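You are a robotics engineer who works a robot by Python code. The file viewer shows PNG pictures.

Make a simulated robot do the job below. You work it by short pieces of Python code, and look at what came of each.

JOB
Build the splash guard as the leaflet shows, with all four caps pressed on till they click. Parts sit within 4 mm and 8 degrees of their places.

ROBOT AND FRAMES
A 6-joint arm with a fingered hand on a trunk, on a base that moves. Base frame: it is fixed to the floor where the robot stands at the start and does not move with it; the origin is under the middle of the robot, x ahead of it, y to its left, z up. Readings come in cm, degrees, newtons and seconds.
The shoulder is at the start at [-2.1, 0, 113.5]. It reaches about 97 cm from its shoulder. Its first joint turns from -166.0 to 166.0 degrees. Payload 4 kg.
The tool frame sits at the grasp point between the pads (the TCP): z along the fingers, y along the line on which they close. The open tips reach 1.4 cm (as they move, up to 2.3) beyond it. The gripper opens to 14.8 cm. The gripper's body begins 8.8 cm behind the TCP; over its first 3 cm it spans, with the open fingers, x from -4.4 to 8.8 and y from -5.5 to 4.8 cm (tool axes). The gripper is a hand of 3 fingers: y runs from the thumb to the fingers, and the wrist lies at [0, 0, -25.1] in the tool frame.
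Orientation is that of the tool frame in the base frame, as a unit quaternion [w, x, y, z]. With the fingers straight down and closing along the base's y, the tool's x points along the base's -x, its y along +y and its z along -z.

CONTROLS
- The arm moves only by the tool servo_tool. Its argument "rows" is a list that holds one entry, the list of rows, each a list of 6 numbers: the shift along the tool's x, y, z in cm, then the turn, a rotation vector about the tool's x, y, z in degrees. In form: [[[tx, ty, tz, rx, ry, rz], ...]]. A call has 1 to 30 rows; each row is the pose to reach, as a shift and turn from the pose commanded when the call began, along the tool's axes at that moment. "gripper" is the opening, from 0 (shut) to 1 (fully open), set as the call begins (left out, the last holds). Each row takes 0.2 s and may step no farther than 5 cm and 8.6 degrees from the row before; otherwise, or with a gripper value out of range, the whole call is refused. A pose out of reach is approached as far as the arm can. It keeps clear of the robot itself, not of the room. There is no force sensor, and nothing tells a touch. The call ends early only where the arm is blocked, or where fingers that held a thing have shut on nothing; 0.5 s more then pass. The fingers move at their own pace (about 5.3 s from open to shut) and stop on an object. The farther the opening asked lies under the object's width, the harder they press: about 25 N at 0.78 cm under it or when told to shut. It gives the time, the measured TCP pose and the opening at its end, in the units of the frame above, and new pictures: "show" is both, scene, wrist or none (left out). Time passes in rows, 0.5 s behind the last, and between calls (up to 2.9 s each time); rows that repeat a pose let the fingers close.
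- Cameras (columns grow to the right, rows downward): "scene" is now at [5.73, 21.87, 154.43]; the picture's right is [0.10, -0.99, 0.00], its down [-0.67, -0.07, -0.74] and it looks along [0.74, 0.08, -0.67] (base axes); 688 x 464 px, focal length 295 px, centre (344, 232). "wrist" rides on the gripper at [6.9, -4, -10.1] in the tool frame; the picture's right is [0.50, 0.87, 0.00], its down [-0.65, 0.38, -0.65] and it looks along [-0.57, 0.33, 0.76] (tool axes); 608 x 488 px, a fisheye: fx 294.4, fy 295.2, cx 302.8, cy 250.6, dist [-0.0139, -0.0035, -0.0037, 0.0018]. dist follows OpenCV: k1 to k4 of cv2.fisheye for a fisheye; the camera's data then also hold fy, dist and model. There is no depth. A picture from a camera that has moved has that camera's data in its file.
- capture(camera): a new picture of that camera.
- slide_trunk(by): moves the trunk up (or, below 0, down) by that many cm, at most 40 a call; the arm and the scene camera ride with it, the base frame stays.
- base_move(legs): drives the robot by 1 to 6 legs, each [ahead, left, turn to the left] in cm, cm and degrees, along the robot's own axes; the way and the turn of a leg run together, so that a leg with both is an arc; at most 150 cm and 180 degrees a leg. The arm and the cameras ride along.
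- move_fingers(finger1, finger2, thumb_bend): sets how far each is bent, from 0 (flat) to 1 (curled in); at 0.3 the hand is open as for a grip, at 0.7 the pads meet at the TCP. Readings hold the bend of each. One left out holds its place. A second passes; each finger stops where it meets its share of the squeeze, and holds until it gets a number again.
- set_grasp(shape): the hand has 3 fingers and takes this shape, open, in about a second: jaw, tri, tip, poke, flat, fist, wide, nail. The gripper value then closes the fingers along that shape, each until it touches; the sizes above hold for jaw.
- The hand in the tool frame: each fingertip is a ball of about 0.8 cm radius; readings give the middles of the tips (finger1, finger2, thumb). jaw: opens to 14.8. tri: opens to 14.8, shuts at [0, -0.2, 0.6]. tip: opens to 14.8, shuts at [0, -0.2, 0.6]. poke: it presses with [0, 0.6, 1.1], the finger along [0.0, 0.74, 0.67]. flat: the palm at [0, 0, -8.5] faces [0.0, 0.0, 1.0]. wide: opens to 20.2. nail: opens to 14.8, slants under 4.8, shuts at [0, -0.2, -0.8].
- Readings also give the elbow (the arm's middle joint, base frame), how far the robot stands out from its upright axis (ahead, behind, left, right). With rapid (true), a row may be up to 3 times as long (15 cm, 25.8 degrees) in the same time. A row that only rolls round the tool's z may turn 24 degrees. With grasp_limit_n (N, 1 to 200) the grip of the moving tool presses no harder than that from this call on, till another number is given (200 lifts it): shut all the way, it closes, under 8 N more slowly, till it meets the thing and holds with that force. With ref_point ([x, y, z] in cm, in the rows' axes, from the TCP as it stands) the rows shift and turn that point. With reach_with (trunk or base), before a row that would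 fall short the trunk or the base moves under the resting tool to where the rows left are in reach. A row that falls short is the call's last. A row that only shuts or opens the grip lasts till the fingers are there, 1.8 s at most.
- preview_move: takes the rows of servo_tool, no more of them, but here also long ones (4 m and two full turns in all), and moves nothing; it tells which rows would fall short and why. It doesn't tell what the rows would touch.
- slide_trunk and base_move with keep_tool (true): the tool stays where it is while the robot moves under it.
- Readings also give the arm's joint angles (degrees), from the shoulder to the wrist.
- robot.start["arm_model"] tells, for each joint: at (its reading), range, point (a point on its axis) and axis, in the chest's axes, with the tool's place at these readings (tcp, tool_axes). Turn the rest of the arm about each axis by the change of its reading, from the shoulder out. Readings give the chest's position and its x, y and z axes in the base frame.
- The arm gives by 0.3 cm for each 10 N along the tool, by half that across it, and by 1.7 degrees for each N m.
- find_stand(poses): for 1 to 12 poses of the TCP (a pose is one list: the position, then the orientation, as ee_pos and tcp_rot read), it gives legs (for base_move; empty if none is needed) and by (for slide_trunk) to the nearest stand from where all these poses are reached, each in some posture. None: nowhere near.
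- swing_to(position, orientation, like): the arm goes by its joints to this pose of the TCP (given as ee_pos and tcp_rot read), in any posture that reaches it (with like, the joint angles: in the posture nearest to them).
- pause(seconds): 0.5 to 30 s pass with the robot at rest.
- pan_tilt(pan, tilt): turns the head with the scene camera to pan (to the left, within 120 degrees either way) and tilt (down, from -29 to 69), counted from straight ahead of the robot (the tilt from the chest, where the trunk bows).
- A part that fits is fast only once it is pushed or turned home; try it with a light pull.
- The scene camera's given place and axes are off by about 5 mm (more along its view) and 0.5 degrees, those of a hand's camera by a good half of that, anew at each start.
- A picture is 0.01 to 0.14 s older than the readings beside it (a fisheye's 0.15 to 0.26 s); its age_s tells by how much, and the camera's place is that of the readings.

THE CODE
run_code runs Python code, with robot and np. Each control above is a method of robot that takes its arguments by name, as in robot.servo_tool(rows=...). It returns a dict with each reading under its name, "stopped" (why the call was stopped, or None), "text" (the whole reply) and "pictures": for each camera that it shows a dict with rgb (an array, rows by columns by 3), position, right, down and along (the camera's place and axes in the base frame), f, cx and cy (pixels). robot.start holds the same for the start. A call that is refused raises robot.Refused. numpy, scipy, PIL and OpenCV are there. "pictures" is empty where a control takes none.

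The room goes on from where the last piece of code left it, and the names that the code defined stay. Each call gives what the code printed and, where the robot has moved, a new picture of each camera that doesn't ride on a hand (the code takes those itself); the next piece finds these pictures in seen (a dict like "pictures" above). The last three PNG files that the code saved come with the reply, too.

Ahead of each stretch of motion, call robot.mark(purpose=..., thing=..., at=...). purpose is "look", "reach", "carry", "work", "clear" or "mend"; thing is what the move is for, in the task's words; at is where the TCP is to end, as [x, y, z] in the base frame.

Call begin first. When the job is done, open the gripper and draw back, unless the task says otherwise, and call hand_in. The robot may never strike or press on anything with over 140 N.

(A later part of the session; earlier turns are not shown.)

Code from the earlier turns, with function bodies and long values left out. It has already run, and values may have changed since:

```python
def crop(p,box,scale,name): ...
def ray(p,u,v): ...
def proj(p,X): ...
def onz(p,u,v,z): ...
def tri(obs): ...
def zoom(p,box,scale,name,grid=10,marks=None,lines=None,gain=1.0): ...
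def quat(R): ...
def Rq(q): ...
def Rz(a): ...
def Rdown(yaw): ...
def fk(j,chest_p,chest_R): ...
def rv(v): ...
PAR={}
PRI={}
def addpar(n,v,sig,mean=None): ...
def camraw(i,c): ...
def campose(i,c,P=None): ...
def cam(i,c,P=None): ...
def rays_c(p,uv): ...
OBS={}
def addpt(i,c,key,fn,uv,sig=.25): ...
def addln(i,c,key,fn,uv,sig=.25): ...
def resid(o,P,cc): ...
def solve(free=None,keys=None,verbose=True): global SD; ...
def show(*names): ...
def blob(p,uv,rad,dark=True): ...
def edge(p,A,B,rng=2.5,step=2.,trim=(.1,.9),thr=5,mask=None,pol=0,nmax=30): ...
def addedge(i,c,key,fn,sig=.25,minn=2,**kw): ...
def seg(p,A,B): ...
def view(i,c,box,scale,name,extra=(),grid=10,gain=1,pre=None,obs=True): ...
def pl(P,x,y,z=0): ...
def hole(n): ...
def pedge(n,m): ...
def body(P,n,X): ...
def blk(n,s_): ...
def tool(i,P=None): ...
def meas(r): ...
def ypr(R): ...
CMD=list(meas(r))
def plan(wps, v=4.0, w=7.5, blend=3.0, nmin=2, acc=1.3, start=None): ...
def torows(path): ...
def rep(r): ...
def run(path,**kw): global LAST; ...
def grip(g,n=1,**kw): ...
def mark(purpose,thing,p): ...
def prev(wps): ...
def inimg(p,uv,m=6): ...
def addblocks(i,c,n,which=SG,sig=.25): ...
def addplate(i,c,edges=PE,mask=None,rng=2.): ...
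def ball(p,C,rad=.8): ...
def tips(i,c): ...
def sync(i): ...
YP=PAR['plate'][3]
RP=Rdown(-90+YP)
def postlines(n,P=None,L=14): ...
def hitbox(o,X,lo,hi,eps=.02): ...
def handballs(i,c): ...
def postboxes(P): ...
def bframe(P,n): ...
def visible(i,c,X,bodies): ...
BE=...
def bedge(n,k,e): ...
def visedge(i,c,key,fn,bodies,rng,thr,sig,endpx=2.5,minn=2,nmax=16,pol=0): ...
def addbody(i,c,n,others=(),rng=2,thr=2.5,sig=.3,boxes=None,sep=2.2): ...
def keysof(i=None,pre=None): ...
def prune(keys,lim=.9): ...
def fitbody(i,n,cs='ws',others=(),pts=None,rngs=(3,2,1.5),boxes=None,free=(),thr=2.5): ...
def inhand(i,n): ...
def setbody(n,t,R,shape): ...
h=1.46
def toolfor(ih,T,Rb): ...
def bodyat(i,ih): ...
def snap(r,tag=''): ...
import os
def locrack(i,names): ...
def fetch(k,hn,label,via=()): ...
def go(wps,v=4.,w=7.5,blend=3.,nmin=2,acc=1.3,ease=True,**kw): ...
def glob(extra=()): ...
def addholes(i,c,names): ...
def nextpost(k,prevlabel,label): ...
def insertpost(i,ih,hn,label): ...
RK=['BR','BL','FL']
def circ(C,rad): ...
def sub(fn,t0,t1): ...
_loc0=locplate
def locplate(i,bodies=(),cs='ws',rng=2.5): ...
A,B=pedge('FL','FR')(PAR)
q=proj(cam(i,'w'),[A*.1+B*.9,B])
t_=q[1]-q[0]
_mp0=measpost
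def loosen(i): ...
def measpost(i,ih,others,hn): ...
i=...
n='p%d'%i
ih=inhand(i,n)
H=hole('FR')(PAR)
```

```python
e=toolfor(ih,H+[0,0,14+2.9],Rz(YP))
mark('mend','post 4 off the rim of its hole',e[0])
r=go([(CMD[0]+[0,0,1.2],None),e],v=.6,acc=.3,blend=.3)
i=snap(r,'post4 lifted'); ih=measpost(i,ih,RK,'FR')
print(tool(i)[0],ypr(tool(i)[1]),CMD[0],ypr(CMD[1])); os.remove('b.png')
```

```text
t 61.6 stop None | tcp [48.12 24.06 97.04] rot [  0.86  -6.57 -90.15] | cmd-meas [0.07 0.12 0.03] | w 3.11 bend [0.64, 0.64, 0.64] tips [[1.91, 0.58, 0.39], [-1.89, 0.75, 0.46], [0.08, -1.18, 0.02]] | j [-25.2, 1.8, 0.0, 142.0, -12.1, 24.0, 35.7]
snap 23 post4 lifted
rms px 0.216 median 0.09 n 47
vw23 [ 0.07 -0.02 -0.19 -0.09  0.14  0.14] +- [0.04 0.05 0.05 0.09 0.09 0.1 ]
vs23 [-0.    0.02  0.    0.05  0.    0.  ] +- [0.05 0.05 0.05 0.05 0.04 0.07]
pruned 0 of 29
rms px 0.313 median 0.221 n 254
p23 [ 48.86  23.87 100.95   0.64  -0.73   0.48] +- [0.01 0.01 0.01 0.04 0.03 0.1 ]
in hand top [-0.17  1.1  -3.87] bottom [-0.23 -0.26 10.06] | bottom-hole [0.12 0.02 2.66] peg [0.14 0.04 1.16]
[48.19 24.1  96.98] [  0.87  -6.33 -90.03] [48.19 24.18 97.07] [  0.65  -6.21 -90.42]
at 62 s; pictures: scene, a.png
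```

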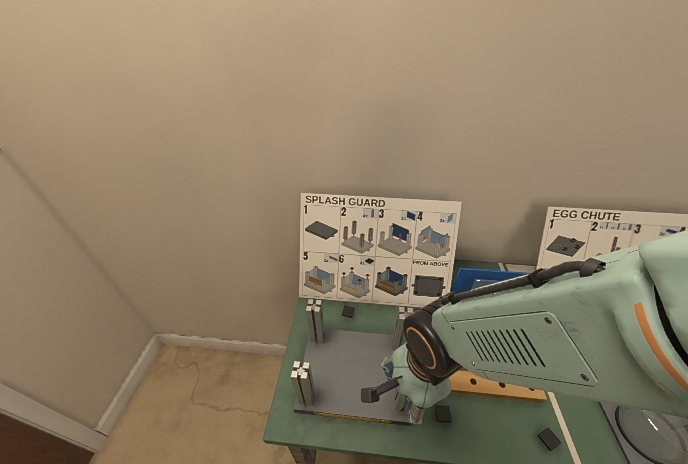

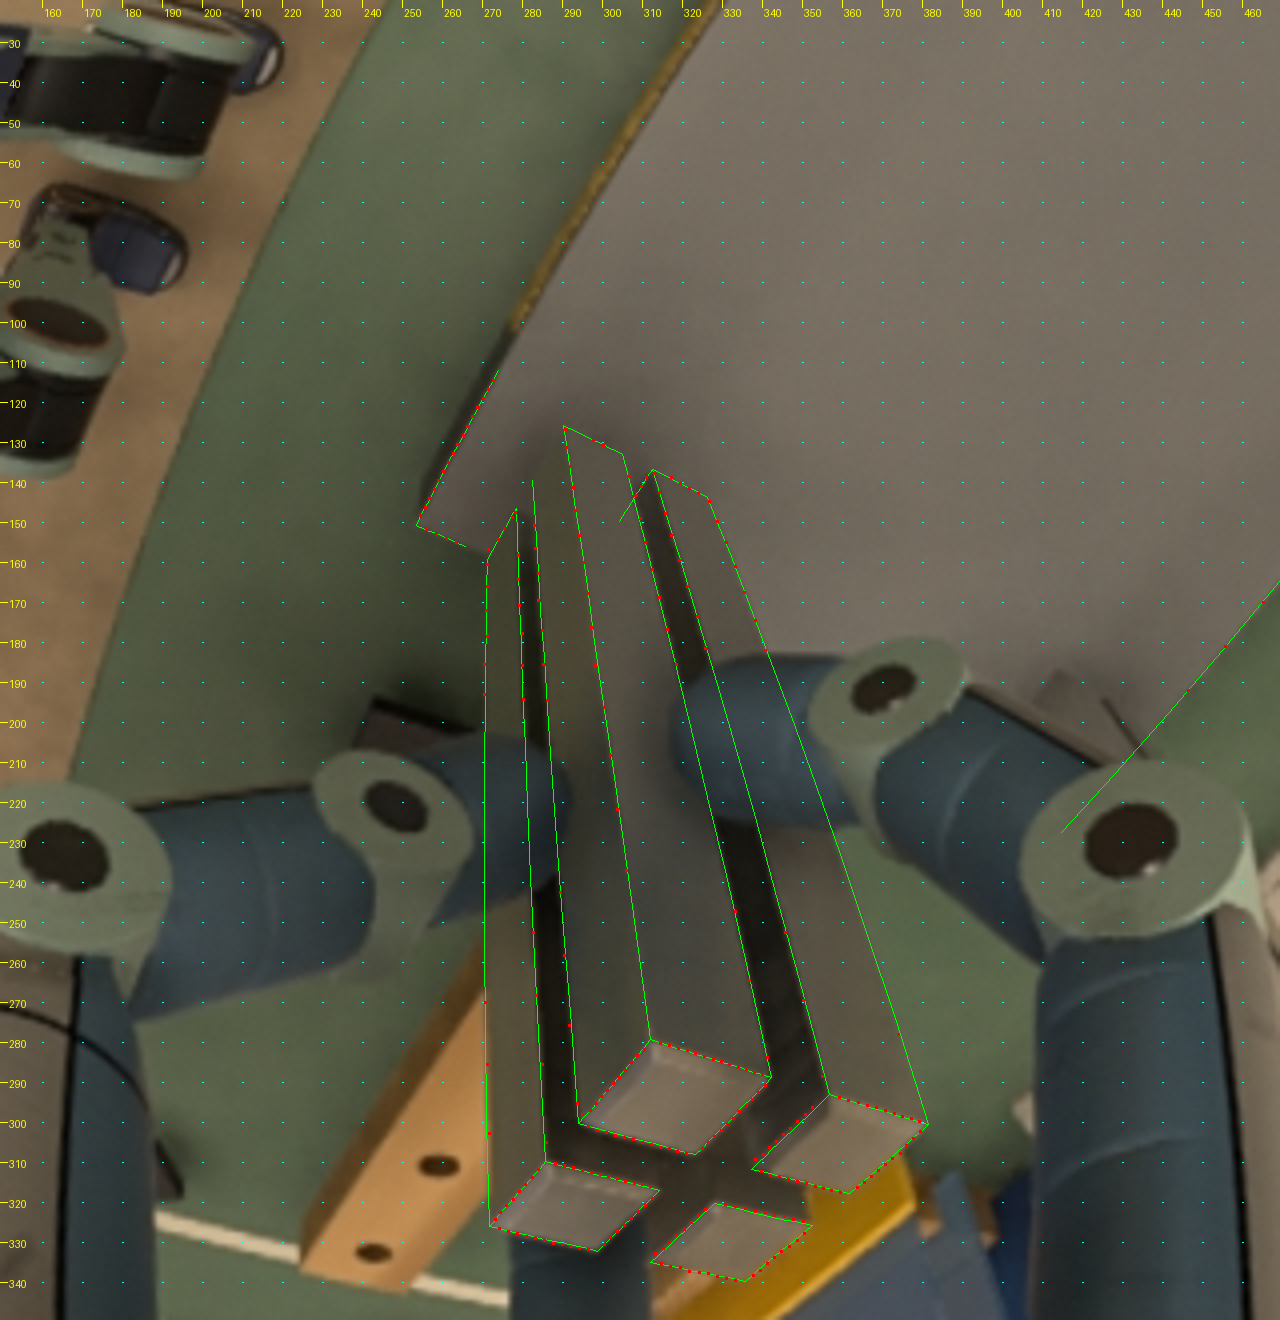

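```python
sync(i); mark('carry','post 4 into the front right hole',CMD[0]-[0,0,2.7])
r=go([(CMD[0]+[-.12,-.07,-.2],None),(CMD[0]+[-.12,-.07,-1.1],None)],v=.25,acc=.2,blend=.1)
i=snap(r,'post4 pin in'); ih=measpost(i,ih,RK,'FR')
d=body(PAR,'p%d'%i,[0,0,-14])-H
if d[2]<1.8:
    sync(i); e=toolfor(ih,H+[.05,-.04,14-.5],Rz(YP)); mark('work','press post 4 home',e[0]+[0,0,.5])
    r=go([toolfor(ih,H+[.05,-.04,14+.9],Rz(YP)),e],v=.45,acc=.3,blend=.2)
    i=snap(r,'post4 pressed'); ih=measpost(i,ih,RK,'FR')
os.remove('b.png')
```

```text
t 63.2 stop None | tcp [48.09 24.16 95.95] rot [  0.86  -6.57 -90.15] | cmd-meas [-0.01 -0.12 -0.07] | w 3.13 bend [0.64, 0.64, 0.64] tips [[1.91, 0.58, 0.39], [-1.89, 0.75, 0.46], [0.08, -1.18, 0.02]] | j [-25.0, 3.4, 0.0, 142.7, -13.2, 21.7, 36.7]
snap 24 post4 pin in
rms px 0.207 median 0.077 n 47
vw24 [-0.08  0.04  0.03  0.03  0.01 -0.02] +- [0.04 0.05 0.05 0.09 0.09 0.1 ]
vs24 [-0.    0.01  0.    0.05  0.01 -0.  ] +- [0.05 0.05 0.05 0.05 0.04 0.07]
pruned 0 of 29
rms px 0.329 median 0.194 n 251
p24 [48.76 23.79 99.98  0.68 -0.67  0.74] +- [0.01 0.01 0.01 0.04 0.03 0.11]
in hand top [-0.15  1.13 -3.88] bottom [-0.23 -0.28 10.05] | bottom-hole [ 0.   -0.06  1.69] peg [ 0.02 -0.04  0.19]
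t 64.9 stop None | tcp [48.32 24.24 94.15] rot [  0.51  -6.12 -90.15] | cmd-meas [-0.07 -0.09 -0.33] | w 3.15 bend [0.64, 0.65, 0.64] tips [[1.91, 0.58, 0.39], [-1.89, 0.75, 0.46], [0.08, -1.18, 0.02]] | j [-25.3, 6.9, 0.0, 142.6, -16.4, 19.1, 40.3]
snap 25 post4 pressed
rms px 0.132 median 0.092 n 46
vw25 [-0.02  0.   -0.09 -0.04  0.1   0.05] +- [0.03 0.05 0.05 0.09 0.09 0.1 ]
vs25 [-0.    0.01  0.    0.03  0.    0.01] +- [0.05 0.05 0.05 0.05 0.04 0.07]
pruned 0 of 26
rms px 0.306 median 0.224 n 244
p25 [48.96 24.03 98.28 -0.14  0.03  0.87] +- [0.01 0.01 0.01 0.05 0.04 0.11]
in hand top [-0.14  1.19 -3.94] bottom [-0.28 -0.31  9.98] | bottom-hole [ 0.03 -0.02 -0.01] peg [ 0.03 -0.02 -1.51]
at 65 s; pictures: scene, a.png
```

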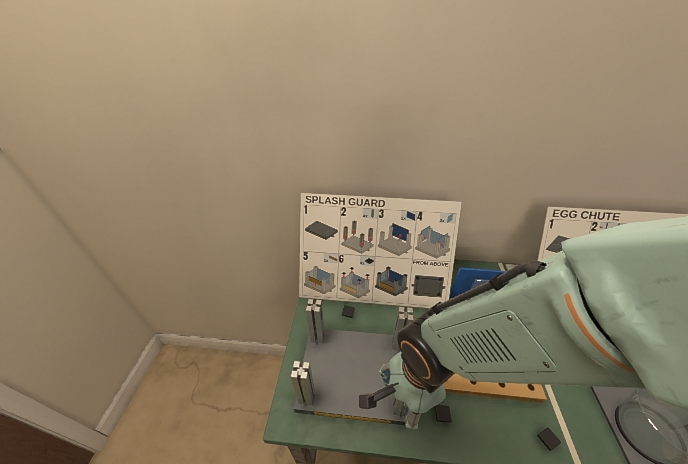

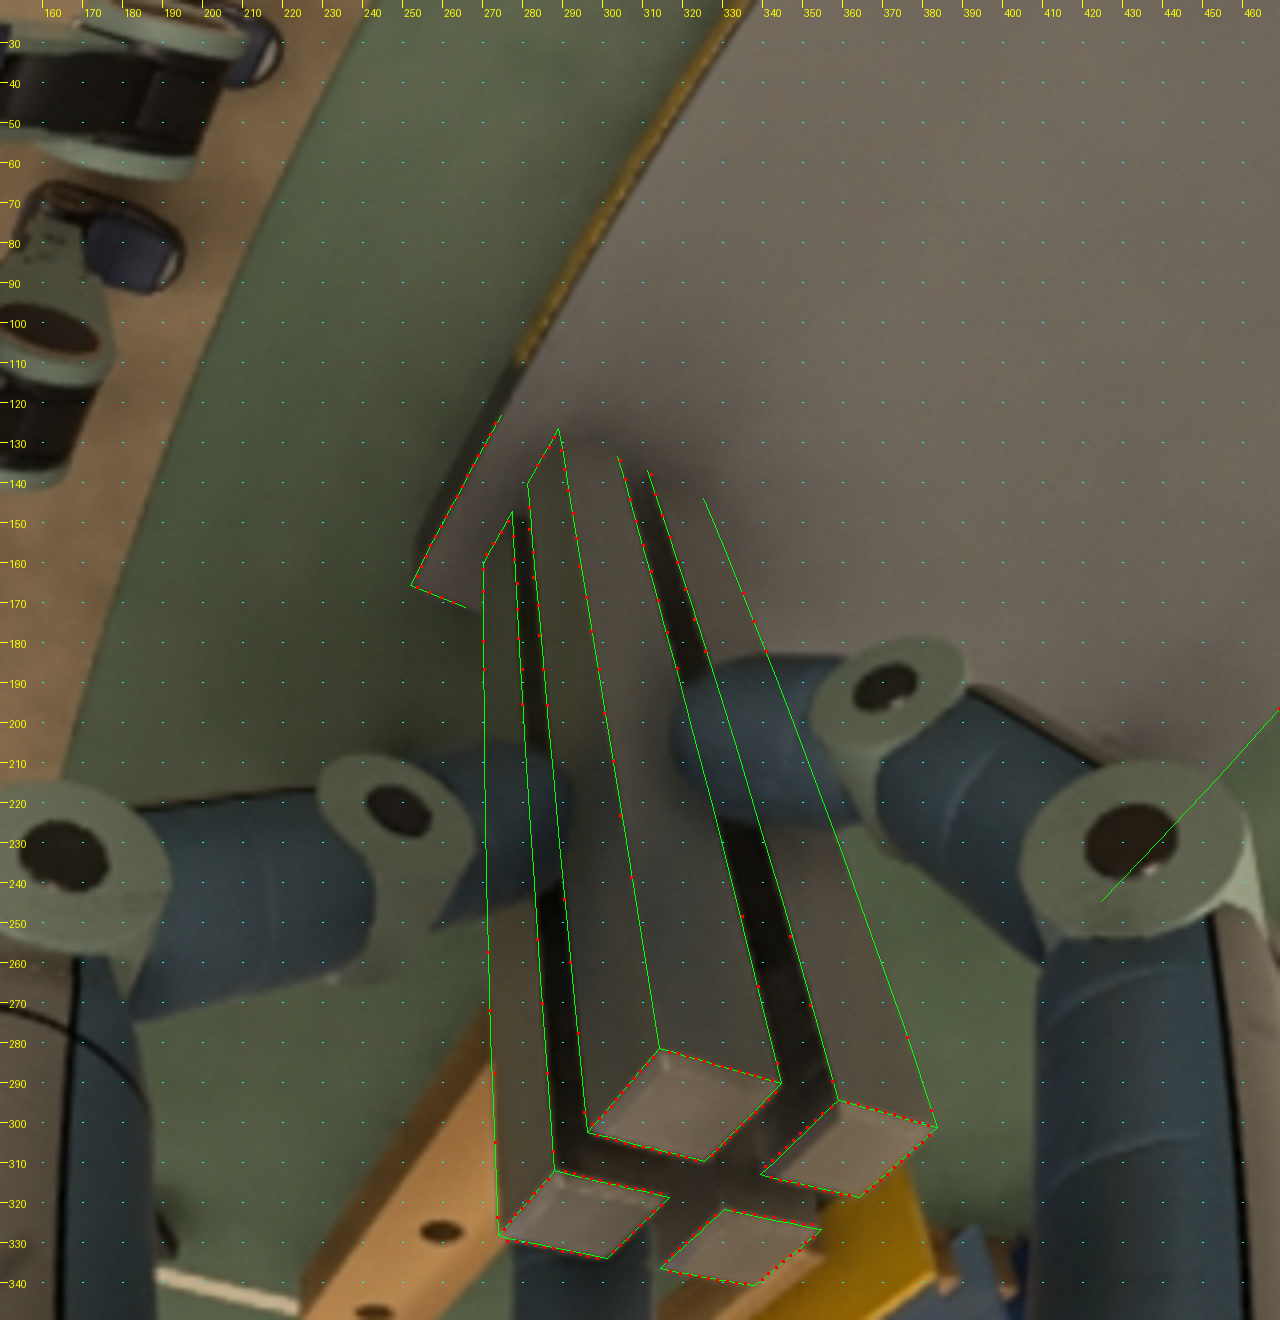

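```python
setbody('FR',hole('FR')(PAR)+[0,0,14],Rz(YP),postboxes); POSTS=['FL','FR','BL','BR']
def panel(dn):
    def f(P): t,w_,h_=P[dn]; return [(np.array([-t/2,-w_/2,-h_]),np.array([t/2,w_/2,0]))]
    return f
addpar('dblue',[.4,18.4,13],[.1,.2,.2]); addpar('dclr',[.4,12.4,13],[.1,.2,.2]); addpar('dyel',[.4,18.4,5],[.1,.2,.2])
for n,t,dn in [('blue',[79.75,-.2,95.35],'dblue'),('k2',[76.2,-.2,95.35],'dclr'),('k1',[73,-.3,95.35],'dclr'),('yel',[69.4,-.2,87.4],'dyel')]:
    setbody(n,np.array(t),Rz(YP),panel(dn)); PRI[n]=(PRI[n][0],np.array([1,1,.5,.05,3,3]))
PN=['blue','k2','k1','yel']
VS=[(1,'w'),(2,'w'),(12,'w'),(4,'w'),(18,'s'),(1,'s'),(0,'s')]
def addpanel(i,c,n,oth,rng,bottom=False):
    addbody(i,c,n,oth,rng=rng,thr=1.5,sig=.3)
    for j,e in enumerate(BE):
        if not bottom and e[0][2]==0 and e[1][2]==0: OBS.pop((i,c,'%s_0_%d'%(n,j)),None)
for g in (1.5,1.2,1.):
    for n in PN:
        for i_,c in VS: addpanel(i_,c,n,[m for m in ['yel']+(['rp0','rp1','rp2'] if i_<18 else ['rp0']) if m!=n]+(['p4'] if i_==4 else []),g if c=='w' else .75)
    ks=sum([keysof(None,n+'_') for n in PN],[]); solve(PN+['dblue','dclr','dyel'],ks)
show(*PN,'dblue','dclr','dyel')
def boxlines(n,k=0): return [bedge(n,k,e)(PAR) for e in BE]
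view(1,'w',(170,130,350,310),7,'a.png'); view(12,'w',(300,160,460,390),6,'b.png'); view(18,'s',(440,255,550,345),10,'c.png')
```

```text
rms px 0.371 median 0.165 n 990
rms px 0.288 median 0.177 n 1083
rms px 0.296 median 0.181 n 1094
blue [79.86 -0.   95.33 -0.01  0.3  -0.03] +- [0.03 0.01 0.03 0.05 0.29 0.12]
k2 [76.38 -0.09 95.39  0.01 -0.07  0.47] +- [0.03 0.01 0.03 0.05 0.26 0.14]
k1 [73.02 -0.16 95.29  0.05  0.19  0.53] +- [0.02 0.01 0.02 0.05 0.18 0.1 ]
yel [69.59 -0.15 87.3   0.01  0.12  0.29] +- [0.03 0.01 0.04 0.05 0.63 0.08]
dblue [ 0.54 18.49 13.  ] +- [0.03 0.03 0.2 ]
dclr [ 0.5  12.47 13.  ] +- [0.01 0.01 0.2 ]
dyel [ 0.52 18.39  5.  ] +- [0.02 0.03 0.2 ]
at 65 s; pictures: a.png, b.png, c.png
```

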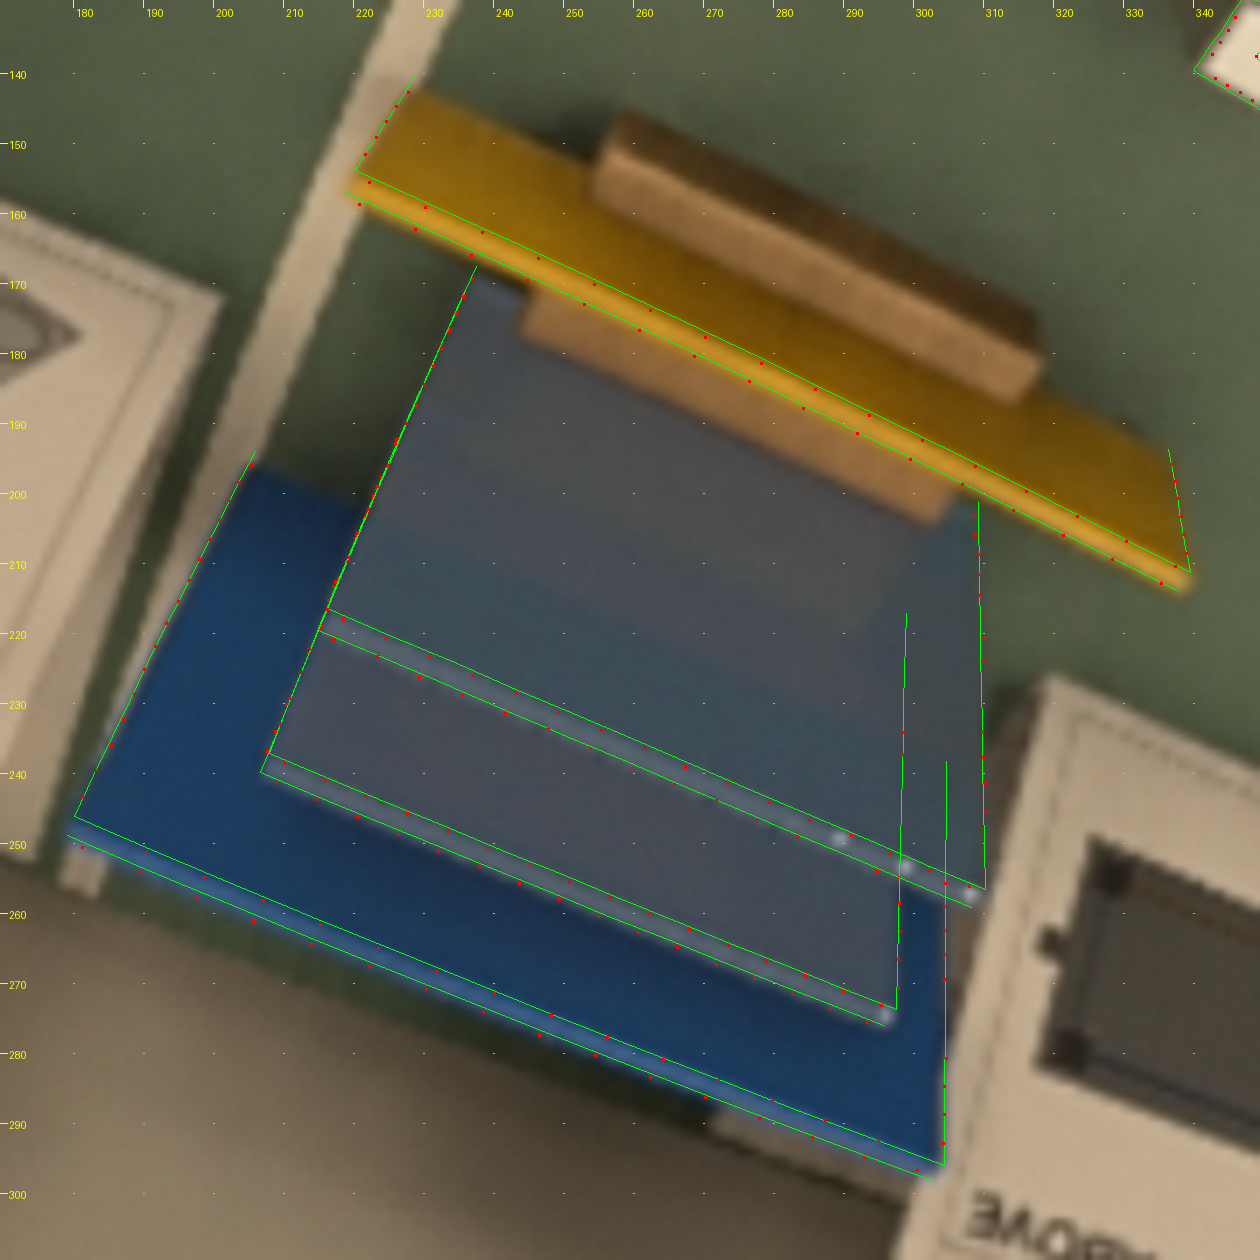

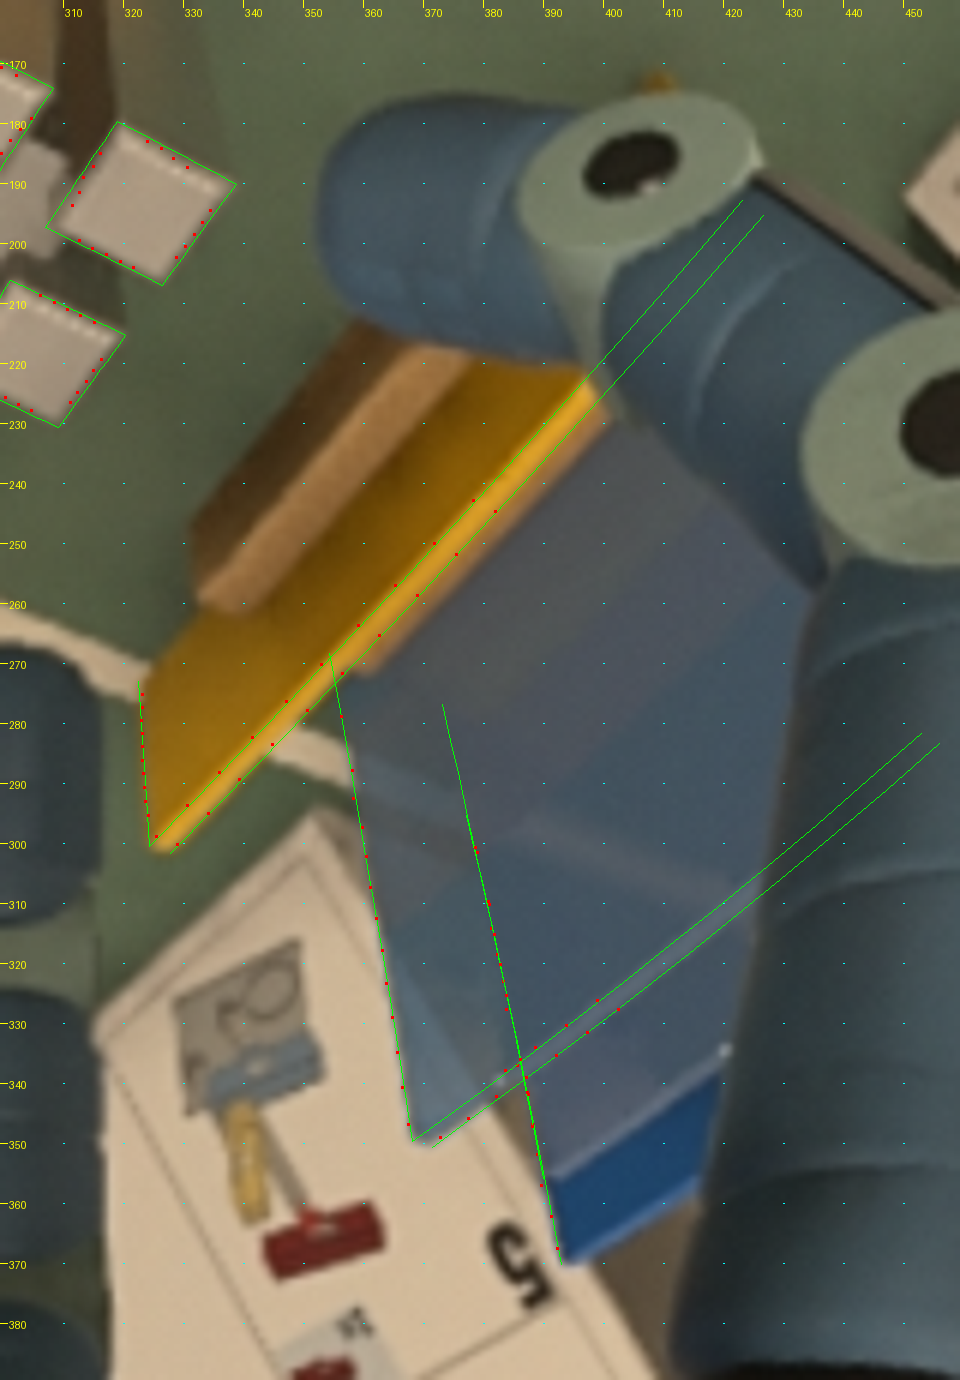

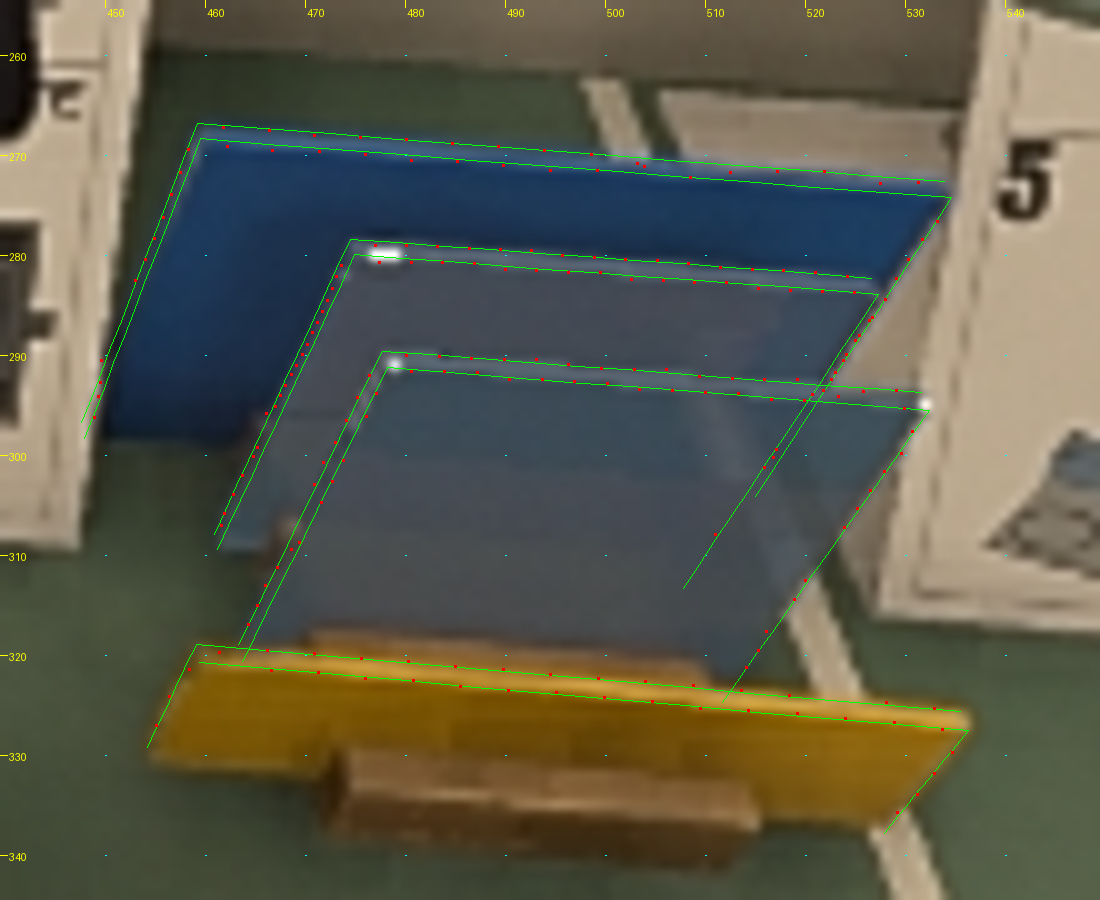

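```python
def release(w_cm,up,unload=.5,hold=3,**kw):
    p=CMD[0]+[0,0,unload]; R=CMD[1]
    path=[(CMD[0]+[0,0,unload*min(1,(k+1)/2)],R) for k in range(hold)]+plan(up,start=(p,R),**kw)
    return run(path,gripper=w_cm/14.8)
mark('clear','post 4',[CMD[0][0],CMD[0][1],102])
r=release(5.4,[([CMD[0][0],CMD[0][1],102],None)],unload=.4,hold=4,v=3,acc=1.)
OFFB=np.array([-.06,-.1-.45,-.4])   # panel top centre in the tool frame
tgt=PAR['blue'][:3]*[1,0,1]+[0,-.07,0]-RP@OFFB
mark('reach','blue back panel',tgt)
r=go([([62,13,102.5],RP),(tgt+[-1,1,5.5],RP),(tgt+[0,0,2.7],RP)],gripper=2.2/14.8,acc=1.)
i=snap(r,'over blue'); loosen(i)
view(i,'w',(100,0,500,395),3.4,'a.png',extra=sum([boxlines(n) for n in PN],[]))
view(i,'s',(280,285,430,435),8,'b.png',extra=sum([postlines(n) for n in POSTS],[]))
```

```text
t 67.4 stop None | tcp [ 48.12  24.38 101.94] rot [  0.35  -6.09 -90.08] | cmd-meas [ 0.12 -0.23  0.06] | w 5.45 bend [0.55, 0.56, 0.55] tips [[3.02, 1.67, 0.58], [-3.0, 1.7, 0.63], [-0.03, -3.54, 0.62]] | j [-26.2, -4.9, 0.0, 138.4, -9.5, 34.9, 33.4]
t 70.9 stop None | tcp [80.39  0.09 97.61] rot [ -0.41  -0.03 -89.69] | cmd-meas [ 0.02 -0.09  0.02] | w 2.2 bend [0.64, 0.64, 0.64] tips [[1.76, 0.85, 0.63], [-1.56, 0.92, 0.63], [0.02, -1.9, 0.59]] | j [10.6, 41.9, 0.0, 68.8, 1.1, 62.2, -11.6]
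snap 26 over blue
at 71 s; pictures: scene, a.png, b.png
```

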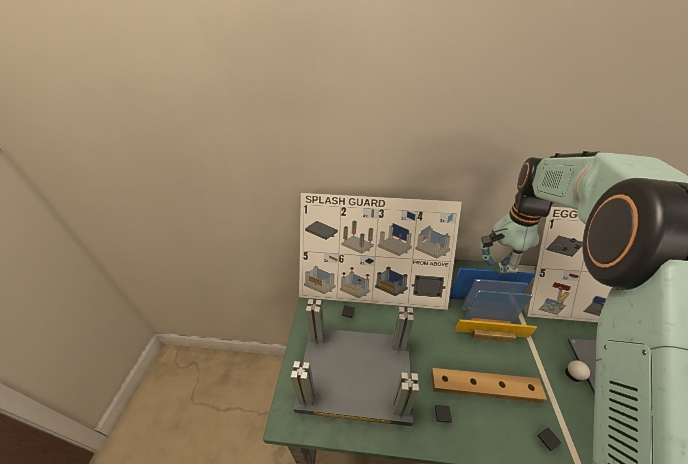

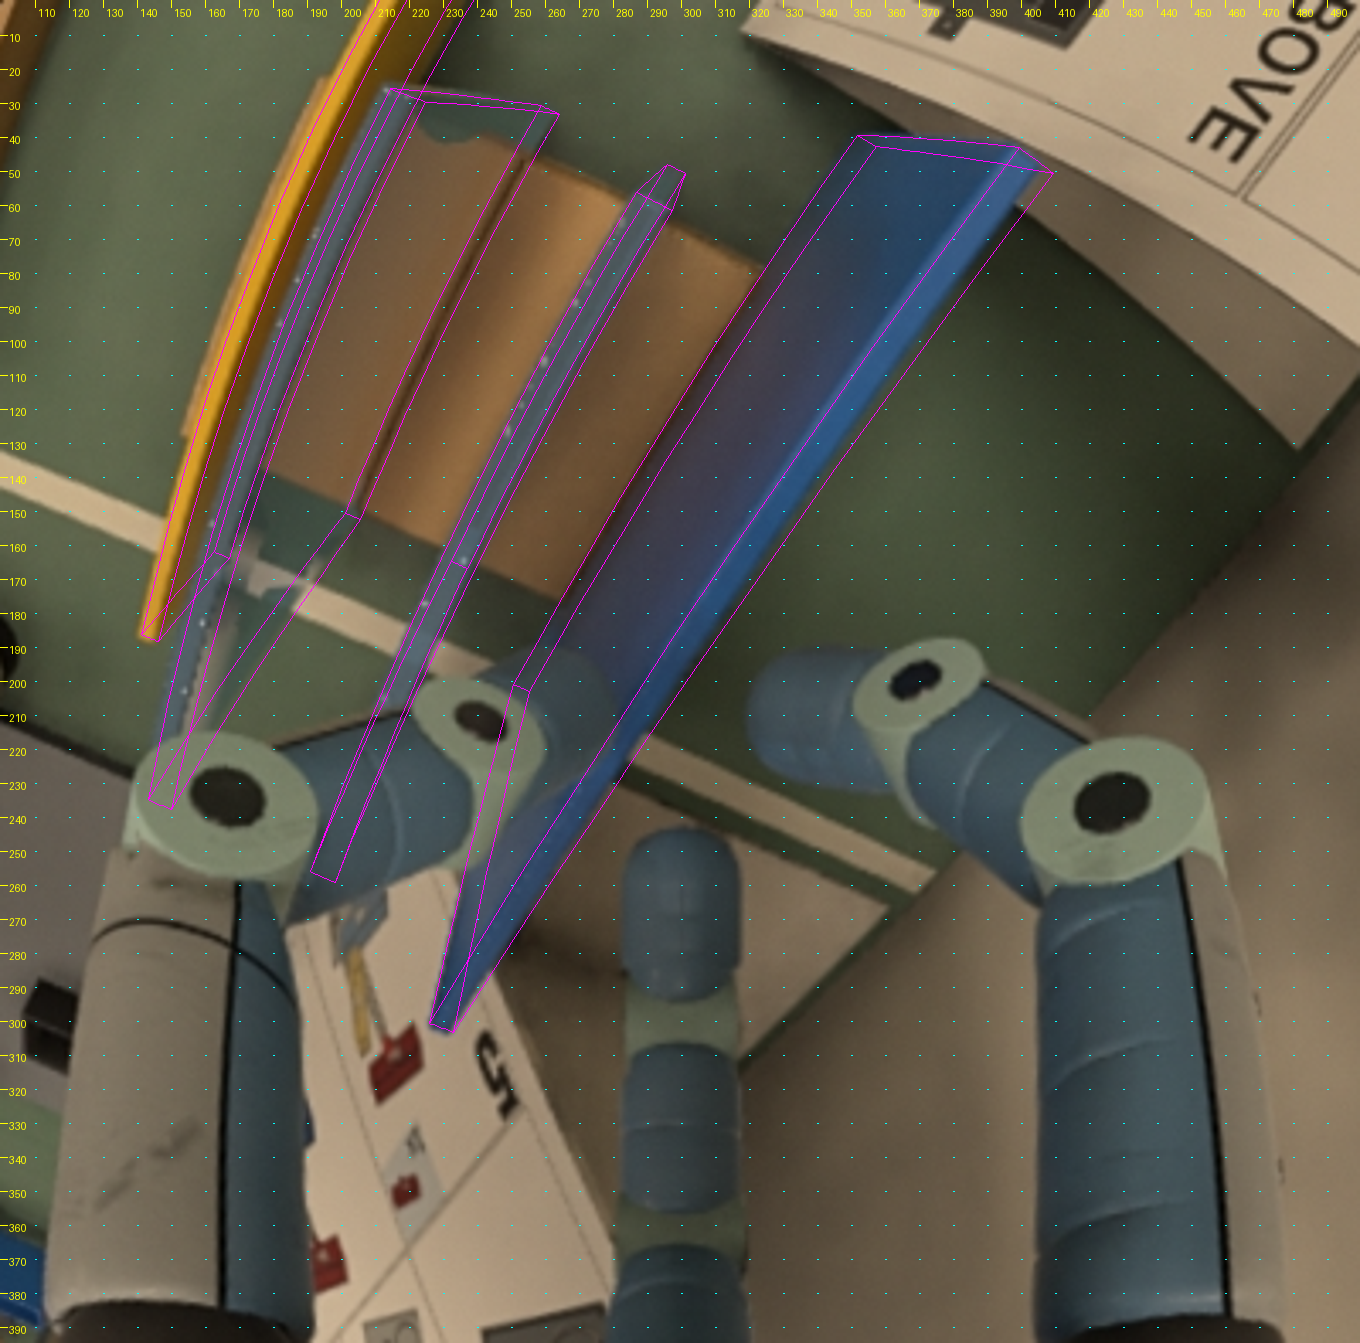

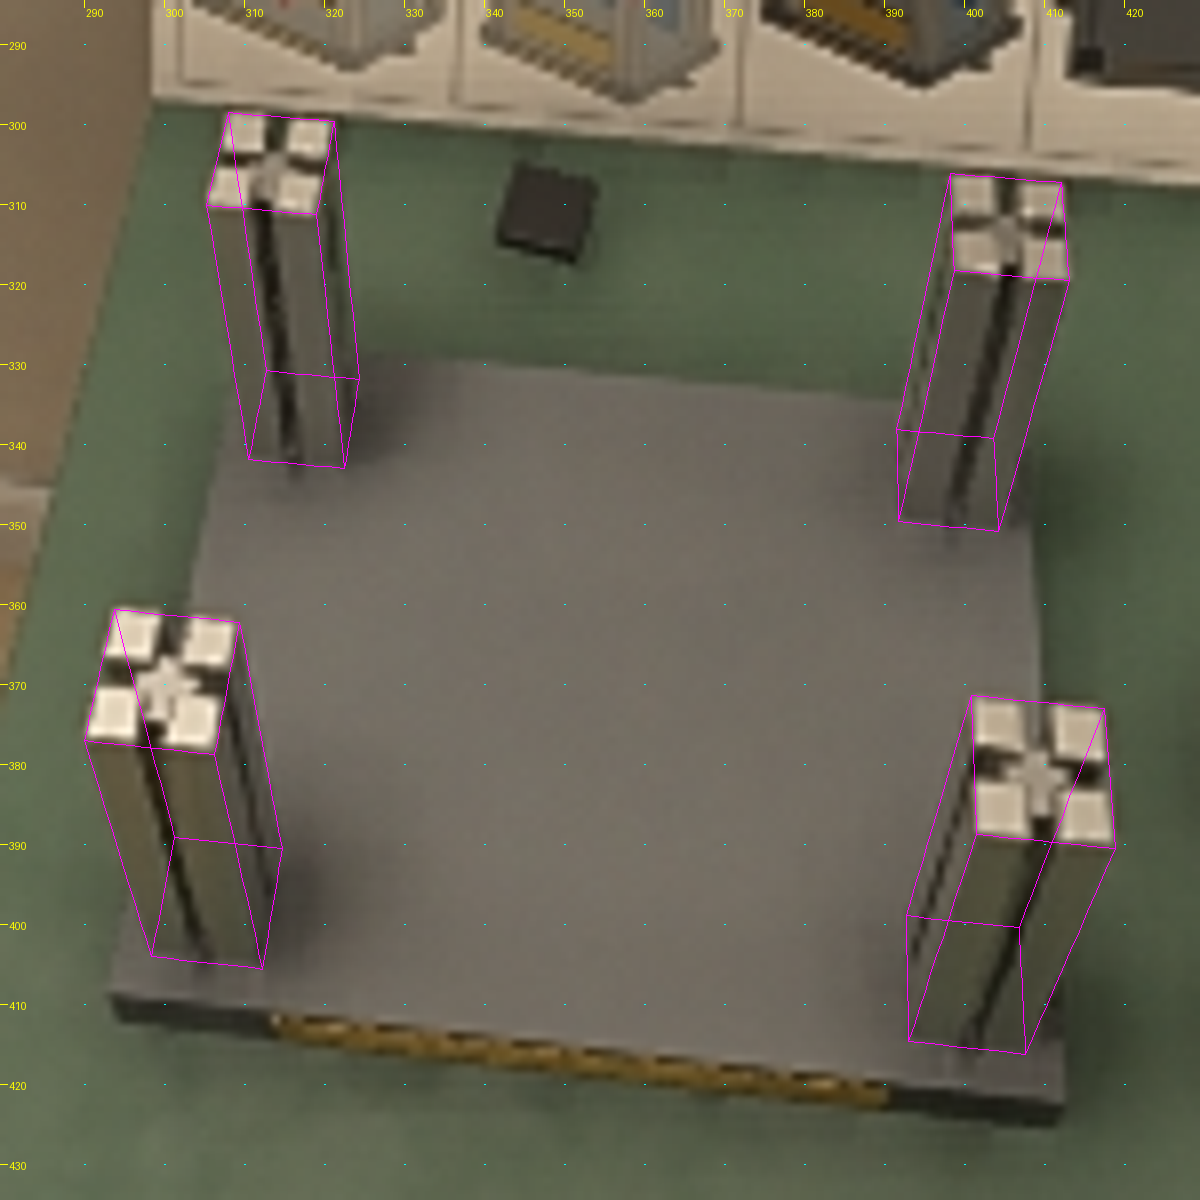

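```python
for n in PN:
    PRI[n]=(np.array([*PAR[n][:2],95.3 if n!='yel' else 87.3,0,0,YP]),np.array([1,1,.03,.02,.3,.15])); PAR[n][5]=YP
for k in sum([keysof(None,n+'_') for n in PN],[]): OBS[k]['sig']*=3
PAR['blue'][0]-=.07
for d_ in('dblue','dclr','dyel'): PAR[d_][0]=.42
for g in (2.5,1.5,1.25):
    for n in PN:
        addpanel(i,'w',n,[],g)
        for j,e in enumerate(BE):
            if n!='blue' and e[0][2]==0: OBS.pop((i,'w','%s_0_%d'%(n,j)),None)
    ks=sum([keysof(None,n+'_') for n in PN],[]); solve(PN+['dblue','dclr','dyel','vw%d'%i],ks)
show(*PN,'dblue','dclr','dyel','vw%d'%i)
print(inhand(i,'blue')[0],inhand(i,'k2')[0],tool(i)[0],ypr(tool(i)[1]))
view(i,'w',(130,10,420,320),4.6,'a.png',extra=tips(i,'w'))
```

```text
rms px 0.353 median 0.212 n 1186
rms px 0.327 median 0.203 n 1201
rms px 0.328 median 0.199 n 1209
blue [79.87 -0.04 95.3   0.    0.16  0.35] +- [0.03 0.03 0.03 0.02 0.18 0.08]
k2 [76.41 -0.09 95.31 -0.    0.09  0.57] +- [0.02 0.02 0.02 0.02 0.25 0.11]
k1 [73.02 -0.16 95.3   0.    0.09  0.46] +- [0.02 0.02 0.02 0.02 0.22 0.1 ]
yel [69.57 -0.16 87.32  0.   -0.01  0.46] +- [0.02 0.04 0.02 0.02 0.29 0.09]
dblue [ 0.47 18.54 13.  ] +- [0.01 0.06 0.2 ]
dclr [ 0.48 12.48 13.  ] +- [0.01 0.03 0.2 ]
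dyel [ 0.46 18.41  5.  ] +- [0.02 0.08 0.2 ]
vw26 [ 0.06 -0.01 -0.03 -0.01 -0.1   0.06] +- [0.03 0.03 0.05 0.09 0.1  0.07]
[-0.08 -0.62  2.3 ] [-0.1  -4.08  2.28] [80.48  0.05 97.6 ] [ -0.26  -0.14 -89.63]
at 71 s; pictures: a.png
```

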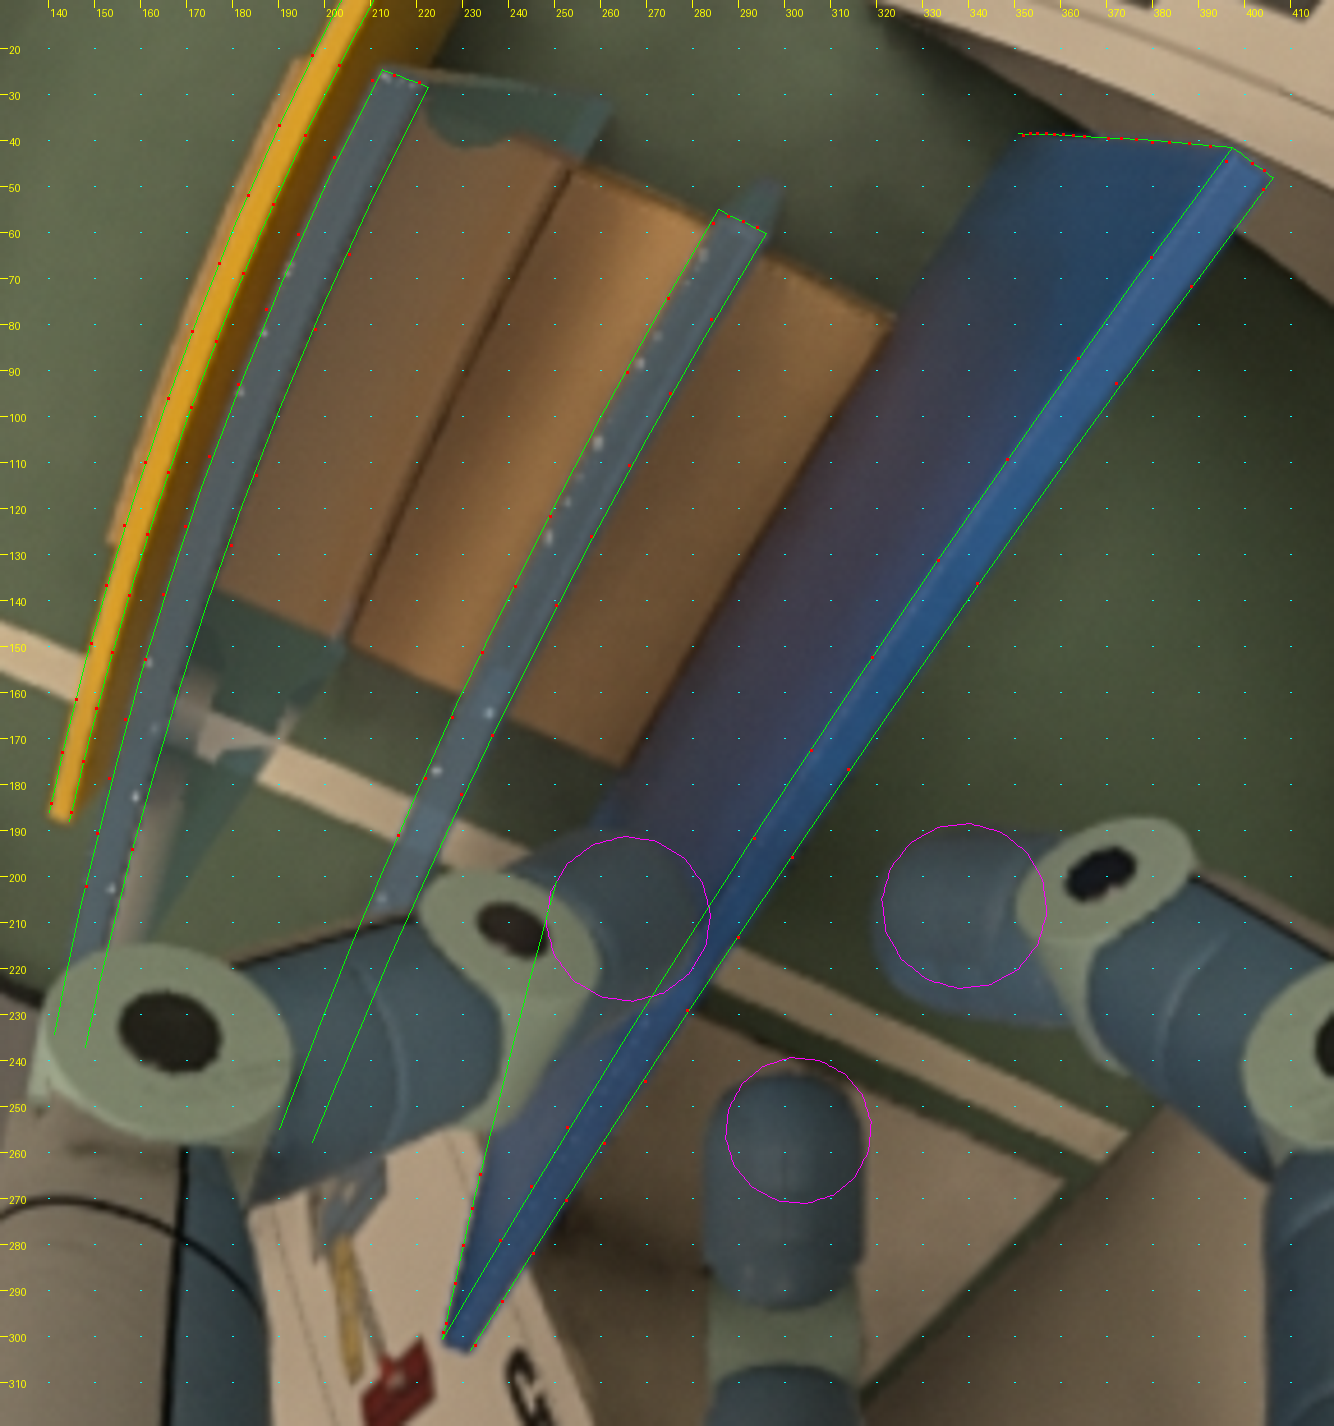

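```python
sync(i); OFFB=np.array([-.08,-.52,-.5])
tgt=PAR['blue'][:3]-RP@OFFB
r=go([(tgt,RP)],v=1.,acc=.5,ease=False)
r=grip(0,n=1,grasp_limit_n=25)
i=snap(r,'blue gripped')
view(i,'w',(100,0,500,395),3,'a.png',extra=boxlines('blue'))
if .3<r['grip_width']<1.8:
    mark('carry','blue back panel between the back posts',pl(PAR,7,0,13)-RP@OFFB)
    r=go([(CMD[0]+[0,0,15],None)],v=2.5,acc=.6)
    i=snap(r,'blue lifted')
    view(i,'w',(100,0,500,395),3,'b.png'); view(i,'s',(430,180,600,330),7,'c.png')
```

```text
t 72.2 stop None | tcp [80.44  0.03 94.98] rot [  0.23  -0.11 -89.11] | cmd-meas [-0.05  0.01 -0.18] | w 2.2 bend [0.64, 0.64, 0.64] tips [[1.76, 0.85, 0.63], [-1.56, 0.92, 0.63], [0.02, -1.9, 0.59]] | j [10.8, 43.8, 0.0, 70.0, 1.8, 59.3, -12.6]
t 73.9 stop None | tcp [80.43  0.04 94.93] rot [  0.16  -0.02 -89.11] | cmd-meas [-0.04  0.01 -0.13] | w 0.4 bend [0.71, 0.71, 0.68] tips [[0.52, 0.42, 0.43], [-0.55, 0.42, 0.52], [0.02, -1.13, 0.53]] | j [10.8, 43.9, 0.0, 70.0, 1.7, 59.3, -12.6]
snap 27 blue gripped
t 76.4 stop None | tcp [ 80.24   0.18 109.87] rot [  0.23  -0.11 -89.11] | cmd-meas [ 0.15 -0.13 -0.07] | w 0.4 bend [0.71, 0.71, 0.68] tips [[0.52, 0.42, 0.43], [-0.55, 0.42, 0.52], [0.02, -1.13, 0.53]] | j [11.1, 36.3, 0.0, 58.4, 1.6, 78.3, -12.3]
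snap 28 blue lifted
at 76 s; pictures: scene, a.png, b.png, c.png
```

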